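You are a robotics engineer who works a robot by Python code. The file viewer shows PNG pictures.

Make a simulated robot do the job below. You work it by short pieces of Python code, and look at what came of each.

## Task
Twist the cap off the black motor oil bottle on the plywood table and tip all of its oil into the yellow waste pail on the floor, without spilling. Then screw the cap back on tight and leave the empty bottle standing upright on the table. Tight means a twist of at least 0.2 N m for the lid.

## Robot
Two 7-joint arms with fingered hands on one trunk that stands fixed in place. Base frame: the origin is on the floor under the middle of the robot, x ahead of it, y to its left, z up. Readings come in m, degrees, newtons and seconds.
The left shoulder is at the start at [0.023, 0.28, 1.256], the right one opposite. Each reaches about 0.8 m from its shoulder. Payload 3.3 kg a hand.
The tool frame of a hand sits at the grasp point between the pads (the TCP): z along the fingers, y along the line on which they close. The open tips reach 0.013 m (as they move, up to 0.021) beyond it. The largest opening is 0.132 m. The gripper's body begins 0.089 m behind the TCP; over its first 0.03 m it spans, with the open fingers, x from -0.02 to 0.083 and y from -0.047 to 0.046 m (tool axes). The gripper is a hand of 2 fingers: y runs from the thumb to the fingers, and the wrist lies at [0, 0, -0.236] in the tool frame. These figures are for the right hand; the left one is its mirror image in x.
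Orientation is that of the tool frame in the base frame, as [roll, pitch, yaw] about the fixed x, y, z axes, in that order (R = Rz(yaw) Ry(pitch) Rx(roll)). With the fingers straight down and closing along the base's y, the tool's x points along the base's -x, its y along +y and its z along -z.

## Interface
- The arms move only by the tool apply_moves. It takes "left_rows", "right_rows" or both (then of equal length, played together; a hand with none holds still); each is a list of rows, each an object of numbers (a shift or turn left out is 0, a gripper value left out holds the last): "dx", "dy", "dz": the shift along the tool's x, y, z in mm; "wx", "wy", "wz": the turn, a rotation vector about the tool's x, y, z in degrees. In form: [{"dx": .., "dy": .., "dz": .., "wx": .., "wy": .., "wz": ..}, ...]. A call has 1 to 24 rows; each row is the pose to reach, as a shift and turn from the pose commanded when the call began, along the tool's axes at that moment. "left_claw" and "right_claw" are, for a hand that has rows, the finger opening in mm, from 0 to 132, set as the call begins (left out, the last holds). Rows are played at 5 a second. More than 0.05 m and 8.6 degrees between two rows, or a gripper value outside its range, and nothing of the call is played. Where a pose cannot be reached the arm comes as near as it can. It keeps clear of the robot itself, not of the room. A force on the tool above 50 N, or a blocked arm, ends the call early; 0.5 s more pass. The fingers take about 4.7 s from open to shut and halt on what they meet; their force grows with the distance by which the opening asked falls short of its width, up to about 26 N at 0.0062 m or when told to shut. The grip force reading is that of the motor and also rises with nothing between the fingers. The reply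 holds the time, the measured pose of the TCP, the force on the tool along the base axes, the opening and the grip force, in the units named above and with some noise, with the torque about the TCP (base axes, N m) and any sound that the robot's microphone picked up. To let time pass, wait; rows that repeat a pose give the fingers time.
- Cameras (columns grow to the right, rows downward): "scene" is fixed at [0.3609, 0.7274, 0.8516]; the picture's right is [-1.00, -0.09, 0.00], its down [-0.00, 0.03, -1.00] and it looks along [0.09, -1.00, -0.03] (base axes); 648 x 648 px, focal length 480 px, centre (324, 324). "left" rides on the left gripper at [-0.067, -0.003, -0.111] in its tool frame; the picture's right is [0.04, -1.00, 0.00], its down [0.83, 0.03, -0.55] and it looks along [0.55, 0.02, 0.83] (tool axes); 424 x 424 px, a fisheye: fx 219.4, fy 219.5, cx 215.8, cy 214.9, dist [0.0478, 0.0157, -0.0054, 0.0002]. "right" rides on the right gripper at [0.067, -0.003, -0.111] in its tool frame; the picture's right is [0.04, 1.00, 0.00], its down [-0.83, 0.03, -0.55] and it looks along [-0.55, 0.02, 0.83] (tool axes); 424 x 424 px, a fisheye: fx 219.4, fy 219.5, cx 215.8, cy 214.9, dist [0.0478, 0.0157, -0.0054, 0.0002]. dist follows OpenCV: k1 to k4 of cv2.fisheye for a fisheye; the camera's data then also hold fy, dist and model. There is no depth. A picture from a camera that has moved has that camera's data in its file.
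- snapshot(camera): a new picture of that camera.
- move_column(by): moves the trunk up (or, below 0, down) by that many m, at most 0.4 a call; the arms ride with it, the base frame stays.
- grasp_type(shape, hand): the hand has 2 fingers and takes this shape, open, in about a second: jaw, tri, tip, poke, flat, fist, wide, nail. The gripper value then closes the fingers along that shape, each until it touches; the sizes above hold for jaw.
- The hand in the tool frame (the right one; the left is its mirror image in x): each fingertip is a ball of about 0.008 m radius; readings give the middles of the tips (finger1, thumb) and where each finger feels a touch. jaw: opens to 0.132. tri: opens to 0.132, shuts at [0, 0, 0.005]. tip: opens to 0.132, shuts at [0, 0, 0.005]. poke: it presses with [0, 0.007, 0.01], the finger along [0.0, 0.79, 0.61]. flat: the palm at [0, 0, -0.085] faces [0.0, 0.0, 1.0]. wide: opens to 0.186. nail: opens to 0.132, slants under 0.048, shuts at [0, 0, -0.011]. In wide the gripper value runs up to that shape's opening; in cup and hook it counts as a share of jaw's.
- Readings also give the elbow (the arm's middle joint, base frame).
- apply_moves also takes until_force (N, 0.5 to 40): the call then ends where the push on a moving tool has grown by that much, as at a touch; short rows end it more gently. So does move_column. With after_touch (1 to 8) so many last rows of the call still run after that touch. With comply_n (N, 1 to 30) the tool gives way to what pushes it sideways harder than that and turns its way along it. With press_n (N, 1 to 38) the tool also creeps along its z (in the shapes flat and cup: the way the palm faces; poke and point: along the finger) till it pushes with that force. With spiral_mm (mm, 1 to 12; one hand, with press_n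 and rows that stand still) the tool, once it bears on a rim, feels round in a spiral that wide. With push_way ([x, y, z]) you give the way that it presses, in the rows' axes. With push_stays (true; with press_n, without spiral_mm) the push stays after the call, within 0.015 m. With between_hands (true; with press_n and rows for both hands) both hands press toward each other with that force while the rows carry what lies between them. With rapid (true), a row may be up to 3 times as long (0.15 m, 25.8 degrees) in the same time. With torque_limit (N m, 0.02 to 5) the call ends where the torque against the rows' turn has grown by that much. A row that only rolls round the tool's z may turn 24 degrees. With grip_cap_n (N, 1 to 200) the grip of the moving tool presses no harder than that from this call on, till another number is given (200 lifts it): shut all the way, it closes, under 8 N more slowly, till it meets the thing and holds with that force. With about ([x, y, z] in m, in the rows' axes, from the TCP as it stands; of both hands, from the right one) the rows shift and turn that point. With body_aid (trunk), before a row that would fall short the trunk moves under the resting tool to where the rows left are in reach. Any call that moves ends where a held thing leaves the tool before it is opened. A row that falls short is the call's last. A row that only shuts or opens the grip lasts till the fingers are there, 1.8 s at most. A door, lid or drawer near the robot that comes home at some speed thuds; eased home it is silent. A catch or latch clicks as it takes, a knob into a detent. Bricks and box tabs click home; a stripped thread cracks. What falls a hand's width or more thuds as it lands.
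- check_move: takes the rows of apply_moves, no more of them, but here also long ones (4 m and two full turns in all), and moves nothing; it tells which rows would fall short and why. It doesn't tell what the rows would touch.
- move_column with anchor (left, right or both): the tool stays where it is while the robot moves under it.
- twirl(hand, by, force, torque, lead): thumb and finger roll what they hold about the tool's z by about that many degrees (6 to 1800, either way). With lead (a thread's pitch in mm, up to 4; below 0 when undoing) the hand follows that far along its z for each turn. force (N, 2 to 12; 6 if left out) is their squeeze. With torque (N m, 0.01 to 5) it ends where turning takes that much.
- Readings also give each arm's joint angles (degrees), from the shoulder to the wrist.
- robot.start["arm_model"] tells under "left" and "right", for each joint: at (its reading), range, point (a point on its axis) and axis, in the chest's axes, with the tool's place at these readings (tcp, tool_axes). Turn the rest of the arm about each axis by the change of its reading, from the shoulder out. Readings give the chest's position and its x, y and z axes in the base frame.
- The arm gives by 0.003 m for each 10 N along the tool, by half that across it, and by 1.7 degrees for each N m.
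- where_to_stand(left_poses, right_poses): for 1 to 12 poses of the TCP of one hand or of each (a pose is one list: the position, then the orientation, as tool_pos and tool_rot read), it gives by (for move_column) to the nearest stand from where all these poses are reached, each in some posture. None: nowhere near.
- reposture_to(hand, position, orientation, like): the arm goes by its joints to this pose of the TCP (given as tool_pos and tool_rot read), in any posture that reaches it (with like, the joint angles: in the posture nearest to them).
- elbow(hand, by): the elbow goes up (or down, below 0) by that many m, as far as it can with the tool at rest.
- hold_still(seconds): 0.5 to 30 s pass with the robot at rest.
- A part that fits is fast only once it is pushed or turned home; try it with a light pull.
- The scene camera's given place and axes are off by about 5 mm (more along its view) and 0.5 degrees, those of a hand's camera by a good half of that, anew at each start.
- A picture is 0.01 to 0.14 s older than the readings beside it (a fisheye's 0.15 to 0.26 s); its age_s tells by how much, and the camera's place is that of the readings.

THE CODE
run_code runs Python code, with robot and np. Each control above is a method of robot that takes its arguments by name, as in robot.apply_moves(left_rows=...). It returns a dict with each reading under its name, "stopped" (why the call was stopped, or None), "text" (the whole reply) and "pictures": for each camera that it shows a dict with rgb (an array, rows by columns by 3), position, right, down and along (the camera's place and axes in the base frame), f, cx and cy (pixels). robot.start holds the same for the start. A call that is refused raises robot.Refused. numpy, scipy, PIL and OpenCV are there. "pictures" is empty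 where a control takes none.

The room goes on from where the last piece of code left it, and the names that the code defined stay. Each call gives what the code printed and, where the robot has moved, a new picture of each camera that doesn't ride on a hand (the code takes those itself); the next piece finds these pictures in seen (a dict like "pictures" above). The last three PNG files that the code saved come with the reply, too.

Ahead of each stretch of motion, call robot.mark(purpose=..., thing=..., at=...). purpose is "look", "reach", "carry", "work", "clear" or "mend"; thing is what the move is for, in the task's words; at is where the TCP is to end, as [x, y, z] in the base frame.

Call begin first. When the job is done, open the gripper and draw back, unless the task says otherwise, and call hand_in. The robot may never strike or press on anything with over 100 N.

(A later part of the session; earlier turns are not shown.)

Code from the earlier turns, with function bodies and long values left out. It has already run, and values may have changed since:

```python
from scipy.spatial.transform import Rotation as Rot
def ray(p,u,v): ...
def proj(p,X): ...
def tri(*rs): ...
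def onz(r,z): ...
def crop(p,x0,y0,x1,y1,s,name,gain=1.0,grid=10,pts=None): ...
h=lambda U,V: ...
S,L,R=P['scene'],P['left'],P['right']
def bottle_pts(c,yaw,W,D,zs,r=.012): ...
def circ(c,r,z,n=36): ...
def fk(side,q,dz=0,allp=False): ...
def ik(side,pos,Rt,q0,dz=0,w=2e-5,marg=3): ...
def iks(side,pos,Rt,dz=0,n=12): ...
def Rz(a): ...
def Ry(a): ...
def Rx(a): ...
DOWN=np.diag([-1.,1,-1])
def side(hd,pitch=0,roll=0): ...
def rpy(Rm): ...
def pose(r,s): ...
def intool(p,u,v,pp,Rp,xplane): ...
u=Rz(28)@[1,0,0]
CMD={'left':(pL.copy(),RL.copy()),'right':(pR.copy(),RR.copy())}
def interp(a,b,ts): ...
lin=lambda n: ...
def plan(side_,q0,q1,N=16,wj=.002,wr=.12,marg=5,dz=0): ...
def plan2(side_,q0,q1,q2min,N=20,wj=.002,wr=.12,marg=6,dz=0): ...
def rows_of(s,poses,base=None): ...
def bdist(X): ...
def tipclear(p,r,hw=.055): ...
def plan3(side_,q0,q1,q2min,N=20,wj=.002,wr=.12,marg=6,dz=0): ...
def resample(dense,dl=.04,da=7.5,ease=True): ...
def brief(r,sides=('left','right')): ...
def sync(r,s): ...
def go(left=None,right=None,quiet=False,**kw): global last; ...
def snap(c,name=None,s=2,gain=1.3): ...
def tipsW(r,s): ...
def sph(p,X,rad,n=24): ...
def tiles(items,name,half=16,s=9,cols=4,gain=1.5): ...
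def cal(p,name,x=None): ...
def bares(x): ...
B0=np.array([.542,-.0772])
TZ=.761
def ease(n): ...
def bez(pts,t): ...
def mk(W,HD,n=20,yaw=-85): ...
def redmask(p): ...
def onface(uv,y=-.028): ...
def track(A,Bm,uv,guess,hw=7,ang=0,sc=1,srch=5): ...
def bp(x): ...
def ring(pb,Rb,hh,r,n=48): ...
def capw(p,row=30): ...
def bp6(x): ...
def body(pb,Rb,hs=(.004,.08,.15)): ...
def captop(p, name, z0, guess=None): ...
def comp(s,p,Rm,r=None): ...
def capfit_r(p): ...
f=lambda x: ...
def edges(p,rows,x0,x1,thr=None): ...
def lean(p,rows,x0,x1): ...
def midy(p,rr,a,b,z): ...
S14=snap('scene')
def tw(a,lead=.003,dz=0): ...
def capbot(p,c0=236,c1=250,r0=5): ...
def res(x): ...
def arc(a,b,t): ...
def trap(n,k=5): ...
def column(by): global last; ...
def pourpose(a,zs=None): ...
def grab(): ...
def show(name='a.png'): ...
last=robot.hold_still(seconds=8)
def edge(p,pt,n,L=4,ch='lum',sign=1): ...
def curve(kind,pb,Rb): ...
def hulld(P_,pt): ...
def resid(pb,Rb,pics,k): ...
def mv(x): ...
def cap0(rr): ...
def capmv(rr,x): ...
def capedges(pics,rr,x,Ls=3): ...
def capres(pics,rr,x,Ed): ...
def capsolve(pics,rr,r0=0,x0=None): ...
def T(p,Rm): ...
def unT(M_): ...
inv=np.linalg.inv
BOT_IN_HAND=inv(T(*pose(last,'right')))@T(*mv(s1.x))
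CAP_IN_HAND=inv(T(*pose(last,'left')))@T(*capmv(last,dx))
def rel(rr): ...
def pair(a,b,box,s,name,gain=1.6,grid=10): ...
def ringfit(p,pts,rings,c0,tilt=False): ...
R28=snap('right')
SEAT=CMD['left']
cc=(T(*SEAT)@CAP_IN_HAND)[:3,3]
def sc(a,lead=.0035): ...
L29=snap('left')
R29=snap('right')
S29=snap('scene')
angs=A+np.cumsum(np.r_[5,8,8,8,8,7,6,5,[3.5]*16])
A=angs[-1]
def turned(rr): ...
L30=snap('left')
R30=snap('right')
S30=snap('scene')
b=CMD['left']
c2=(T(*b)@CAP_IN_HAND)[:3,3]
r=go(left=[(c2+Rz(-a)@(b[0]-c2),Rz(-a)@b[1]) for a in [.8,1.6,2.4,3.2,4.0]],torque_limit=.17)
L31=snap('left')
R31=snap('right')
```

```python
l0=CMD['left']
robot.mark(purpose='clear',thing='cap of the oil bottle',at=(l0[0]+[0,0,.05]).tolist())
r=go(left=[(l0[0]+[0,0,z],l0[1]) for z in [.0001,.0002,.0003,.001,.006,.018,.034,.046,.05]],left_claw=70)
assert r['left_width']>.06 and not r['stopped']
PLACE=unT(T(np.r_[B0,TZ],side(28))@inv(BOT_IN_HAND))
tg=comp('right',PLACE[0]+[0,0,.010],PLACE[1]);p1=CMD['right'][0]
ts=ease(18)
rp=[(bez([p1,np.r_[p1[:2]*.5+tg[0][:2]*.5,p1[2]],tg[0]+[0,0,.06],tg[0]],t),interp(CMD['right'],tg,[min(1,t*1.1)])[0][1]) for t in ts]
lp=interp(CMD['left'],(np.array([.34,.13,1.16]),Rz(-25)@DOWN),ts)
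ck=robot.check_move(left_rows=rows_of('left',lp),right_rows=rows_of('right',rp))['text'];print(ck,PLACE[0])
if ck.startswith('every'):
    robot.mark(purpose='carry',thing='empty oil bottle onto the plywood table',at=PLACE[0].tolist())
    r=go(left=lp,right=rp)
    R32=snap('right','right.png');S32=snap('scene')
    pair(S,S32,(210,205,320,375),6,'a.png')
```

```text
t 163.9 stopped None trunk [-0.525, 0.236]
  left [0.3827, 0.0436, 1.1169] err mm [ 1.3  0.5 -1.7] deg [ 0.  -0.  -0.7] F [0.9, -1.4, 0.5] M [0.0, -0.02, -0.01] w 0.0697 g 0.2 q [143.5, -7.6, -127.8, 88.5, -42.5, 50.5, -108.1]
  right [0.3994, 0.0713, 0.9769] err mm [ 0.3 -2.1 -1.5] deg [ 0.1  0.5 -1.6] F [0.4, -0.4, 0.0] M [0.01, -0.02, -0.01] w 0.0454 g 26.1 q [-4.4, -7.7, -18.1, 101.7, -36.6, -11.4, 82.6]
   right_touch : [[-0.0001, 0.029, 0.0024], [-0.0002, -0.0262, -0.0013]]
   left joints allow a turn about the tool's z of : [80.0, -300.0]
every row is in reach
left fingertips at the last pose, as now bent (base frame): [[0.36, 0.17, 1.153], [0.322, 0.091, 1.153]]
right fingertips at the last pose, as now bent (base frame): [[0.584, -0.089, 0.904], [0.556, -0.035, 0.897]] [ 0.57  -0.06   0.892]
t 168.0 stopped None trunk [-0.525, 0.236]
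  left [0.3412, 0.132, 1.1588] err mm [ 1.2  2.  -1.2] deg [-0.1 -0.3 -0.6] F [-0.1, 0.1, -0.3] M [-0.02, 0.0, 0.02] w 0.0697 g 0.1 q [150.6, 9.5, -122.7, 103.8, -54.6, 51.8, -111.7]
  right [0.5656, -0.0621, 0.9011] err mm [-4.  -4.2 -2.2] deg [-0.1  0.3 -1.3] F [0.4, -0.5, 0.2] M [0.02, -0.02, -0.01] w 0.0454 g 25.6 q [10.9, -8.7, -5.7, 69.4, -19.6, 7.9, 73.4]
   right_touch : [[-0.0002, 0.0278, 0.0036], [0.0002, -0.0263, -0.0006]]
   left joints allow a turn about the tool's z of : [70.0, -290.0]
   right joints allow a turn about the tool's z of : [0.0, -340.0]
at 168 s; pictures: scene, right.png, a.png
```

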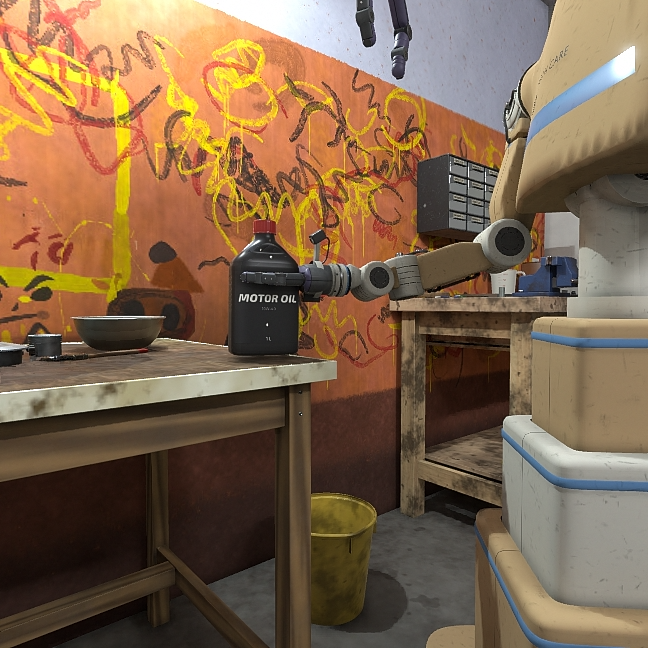

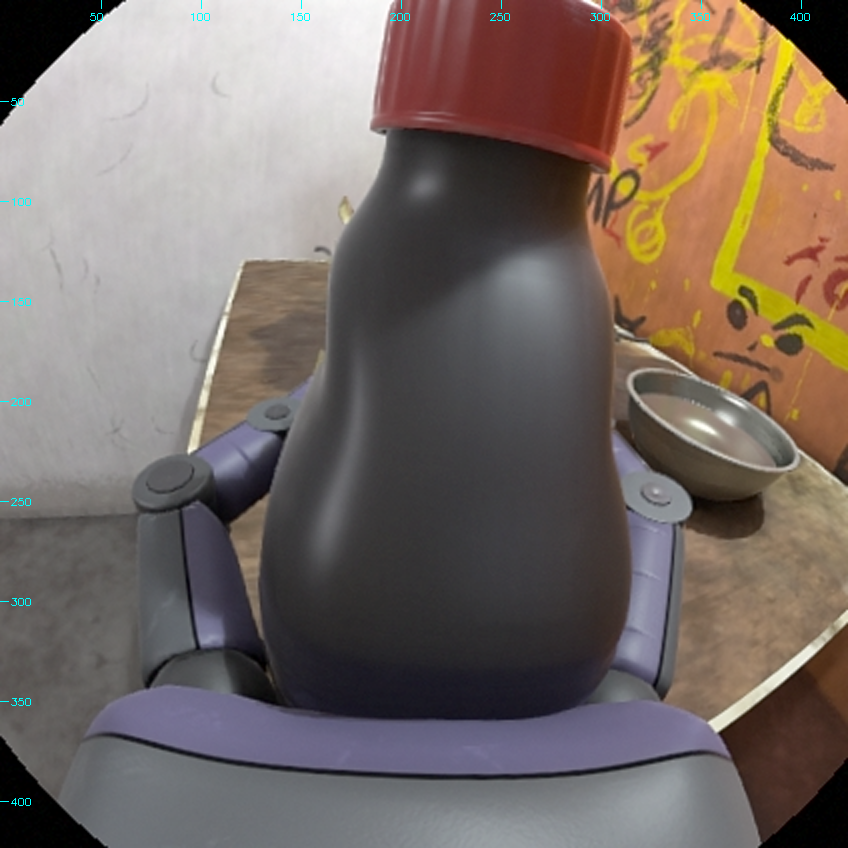

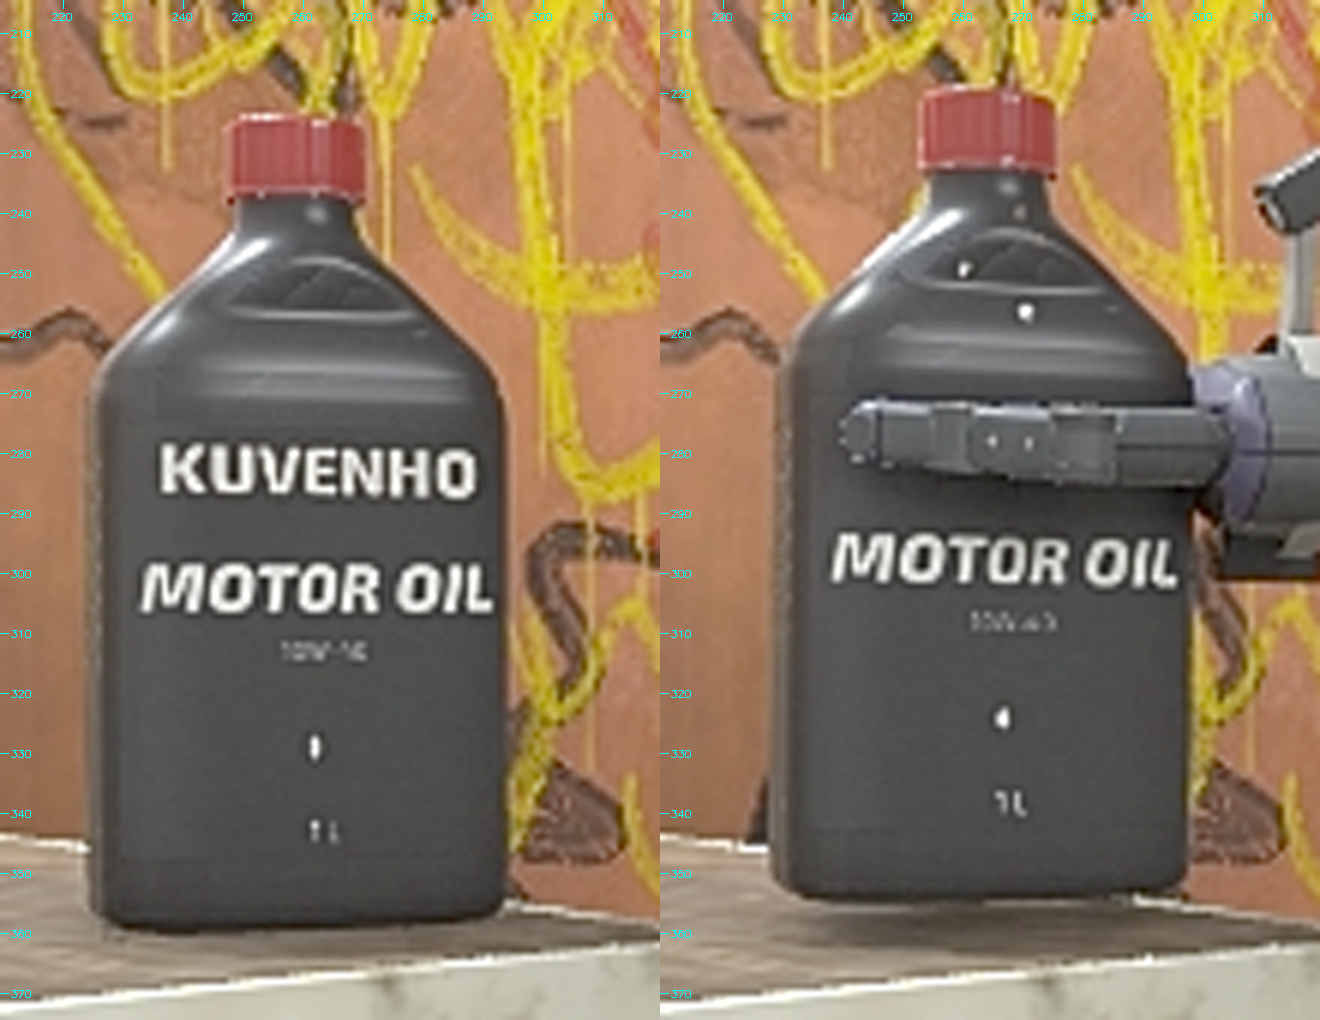

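```python
p,Rm=CMD['right'];Rm2=Rot.from_rotvec(Rz(28)@[0,np.radians(.5),0]).as_matrix()@Rm
rp=[(p+u*a+[0,0,z],Rm2) for a,z in [(.003,-.001),(.006,-.003),(.007,-.005),(.007,-.0065),(.007,-.0075),(.007,-.0085),(.007,-.0095),(.007,-.0105)]]
r=go(right=rp,until_force=2.5)
S33=snap('scene');pair(S,S33,(210,205,320,375),6,'a.png')
```

```text
t 170.1 stopped stopped in row 8 (right hand): the force on the tool changed by as much as was asked; the commanded pose now lies on the row's line, as far along as the tool got trunk [-0.525, 0.236]
  left [0.3415, 0.1319, 1.1587] err mm [ 1.5  1.9 -1.3] deg [-0.1 -0.3 -0.6] F [0.5, -0.6, 0.0] M [-0.03, -0.01, 0.01] w 0.0697 g 0.0 q [150.6, 9.4, -122.7, 103.7, -54.6, 51.8, -111.7]
  right [0.5724, -0.0598, 0.8916] err mm [-3.3 -5.2 -1.2] deg [ 0.1  0.5 -1.4] F [0.1, -0.4, -0.1] M [-0.04, -0.03, -0.01] w 0.0454 g 25.3 q [12.9, -8.9, -5.7, 65.5, -19.3, 9.2, 73.1]
   right_touch : [[0.0, 0.028, 0.0027], [-0.0006, -0.0267, -0.0013]]
   right joints allow a turn about the tool's z of : [0.0, -350.0]
   stopped in row 8 (right hand) : the force on the tool changed by as much as was asked; the commanded pose now lies on the row's line, as far along as the tool got
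at 170 s; pictures: scene, a.png
```

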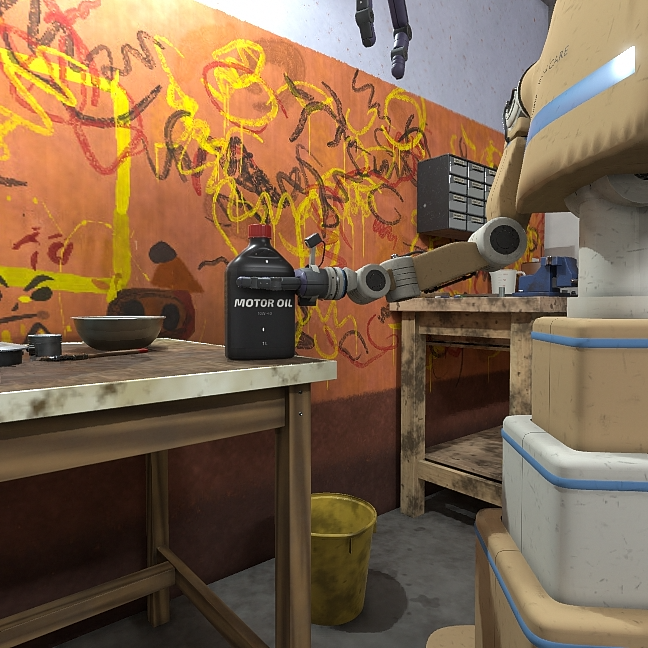

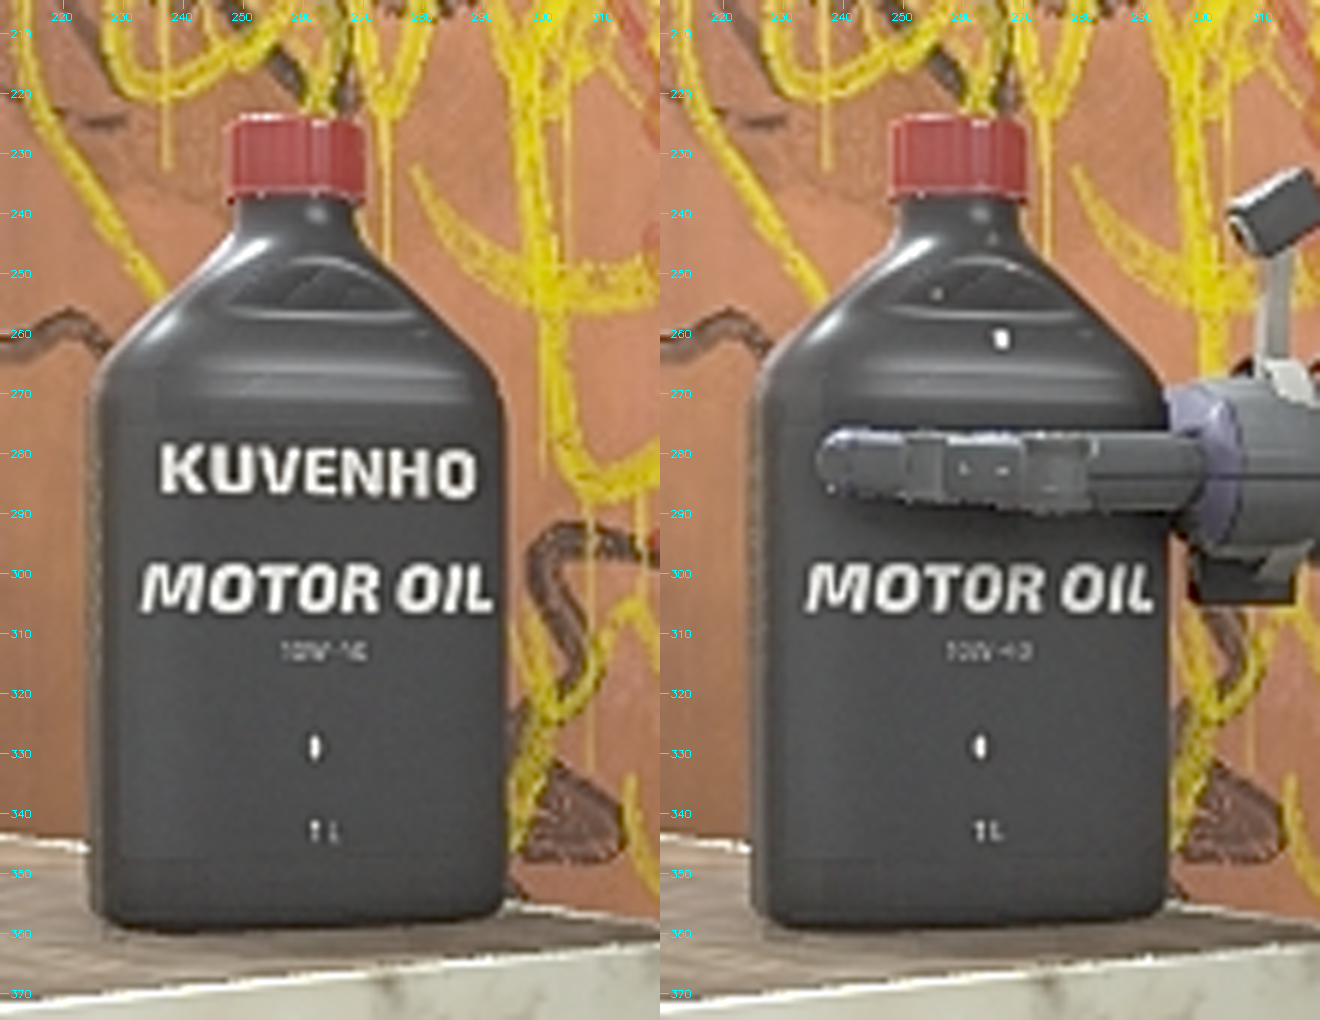

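```python
p,Rm=CMD['right'];ub=Rm[:,2].copy();ub[2]=0;ub/=np.linalg.norm(ub)
ds=np.r_[.0001,.0002,.0003,.0004,.0005,.001+.174*ease(12)]
rp=[(p-ub*d+[0,0,.02*(d/.175)**2],Rm) for d in ds]
ck=robot.check_move(right_rows=rows_of('right',rp))['text'];print(ck)
if ck.startswith('every'):
    robot.mark(purpose='clear',thing='empty oil bottle',at=rp[-1][0].tolist())
    r=go(right=rp,right_claw=100)
    R34=snap('right','right.png');L34=snap('left','left.png');S34=snap('scene')
    pair(S,S34,(200,205,450,648),2,'a.png',grid=50)
```

```text
every row is in reach
right fingertips at the last pose, as now bent (base frame): [[0.434, -0.165, 0.916], [0.405, -0.11, 0.91]]
t 174.9 stopped None trunk [-0.525, 0.236]
  left [0.3413, 0.1315, 1.1588] err mm [ 1.3  1.5 -1.2] deg [-0.1 -0.3 -0.6] F [-0.1, 0.1, 0.0] M [0.01, -0.02, 0.0] w 0.0697 g 0.1 q [150.4, 9.3, -122.9, 103.4, -54.6, 51.9, -111.9]
  right [0.4142, -0.138, 0.913] err mm [-1.8  0.2  1.4] deg [0.1 0.1 0.1] F [0.1, 0.9, -0.3] M [-0.01, 0.01, 0.01] w 0.1011 g 0.0 q [-20.5, -0.8, -0.1, 106.4, -27.0, 4.8, 81.1]
   right joints allow a turn about the tool's z of : [80.0, -280.0]
at 175 s; pictures: scene, right.png, left.png, a.png
```

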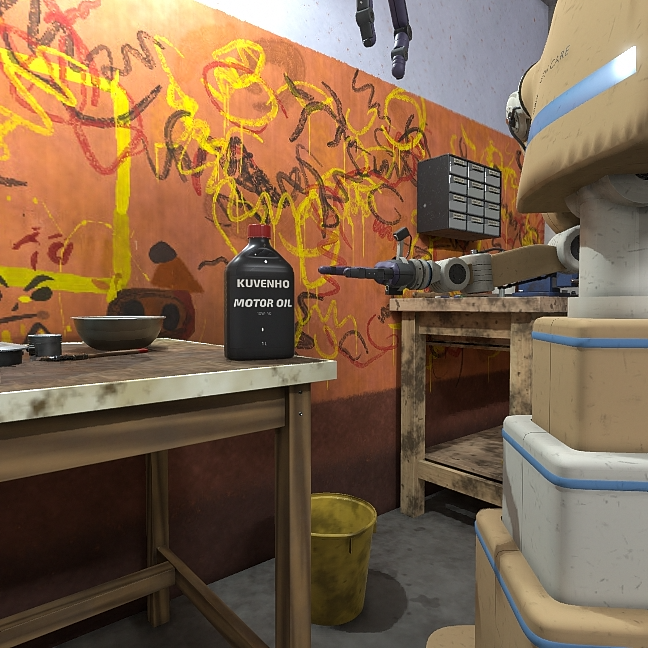

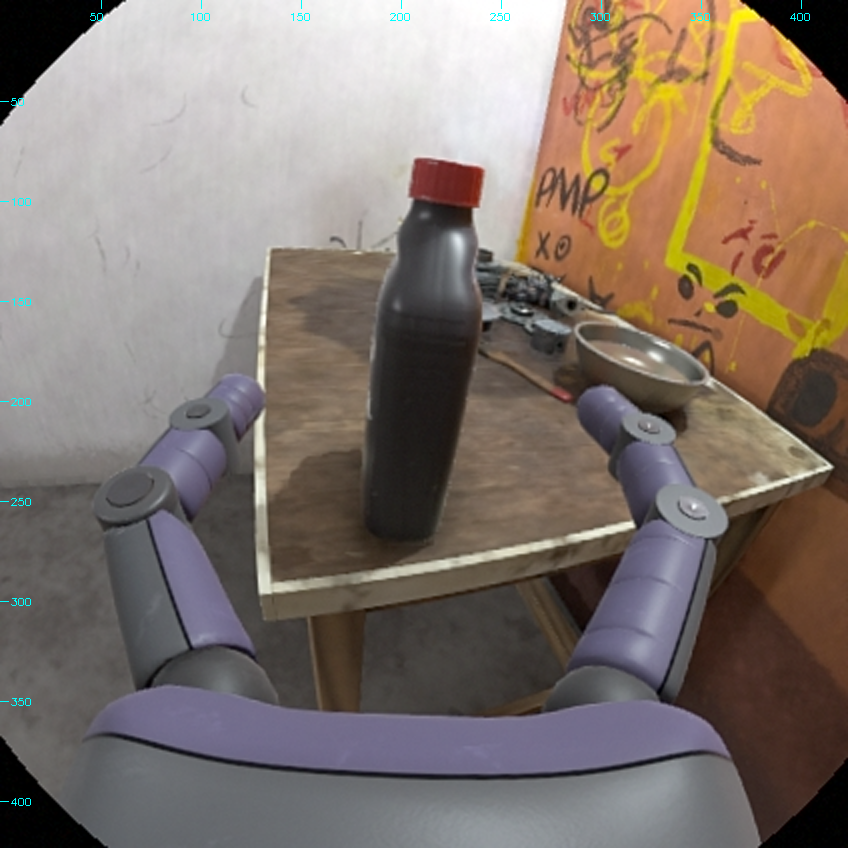

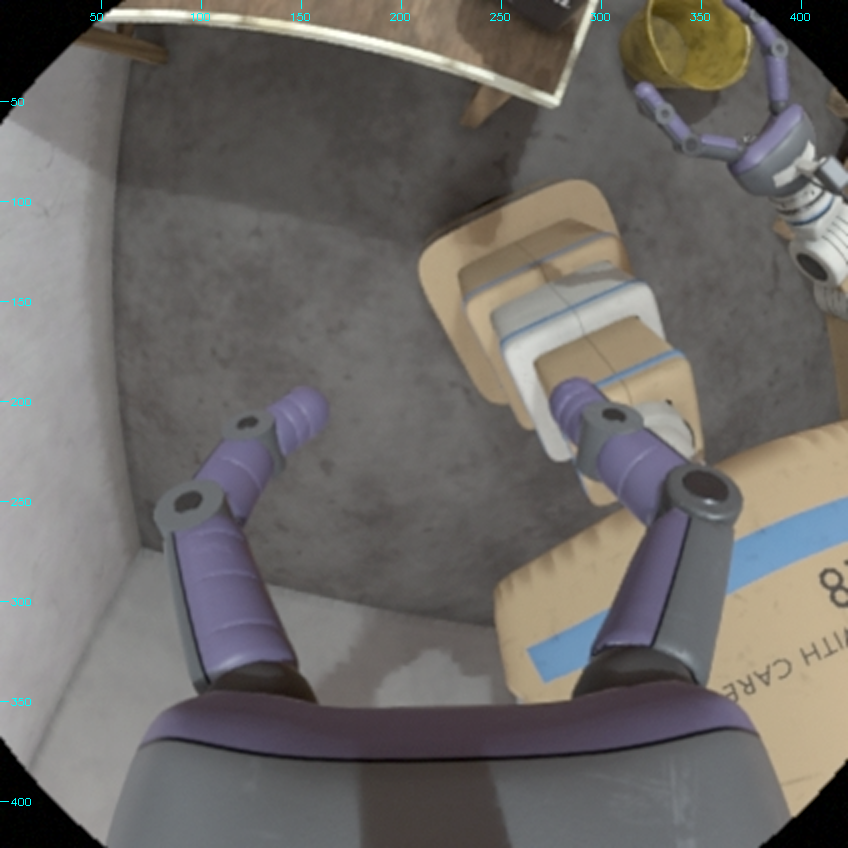

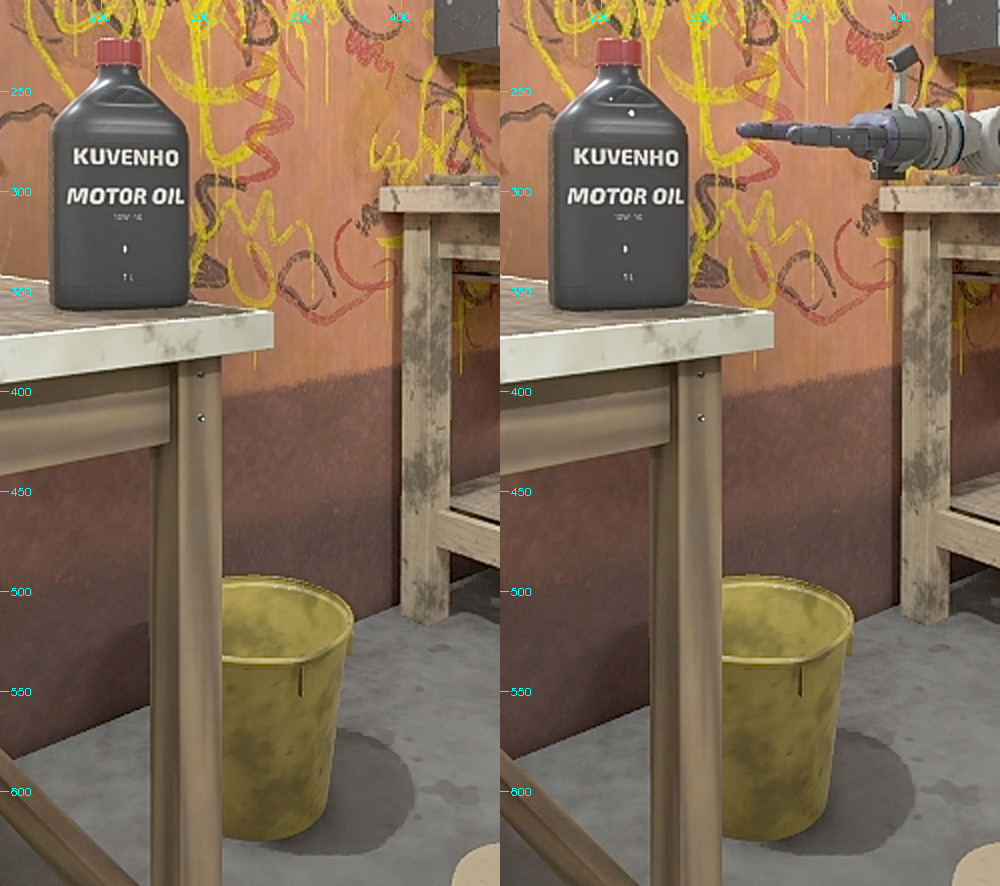

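Request:
hand_in()

```text
Handed in.
```

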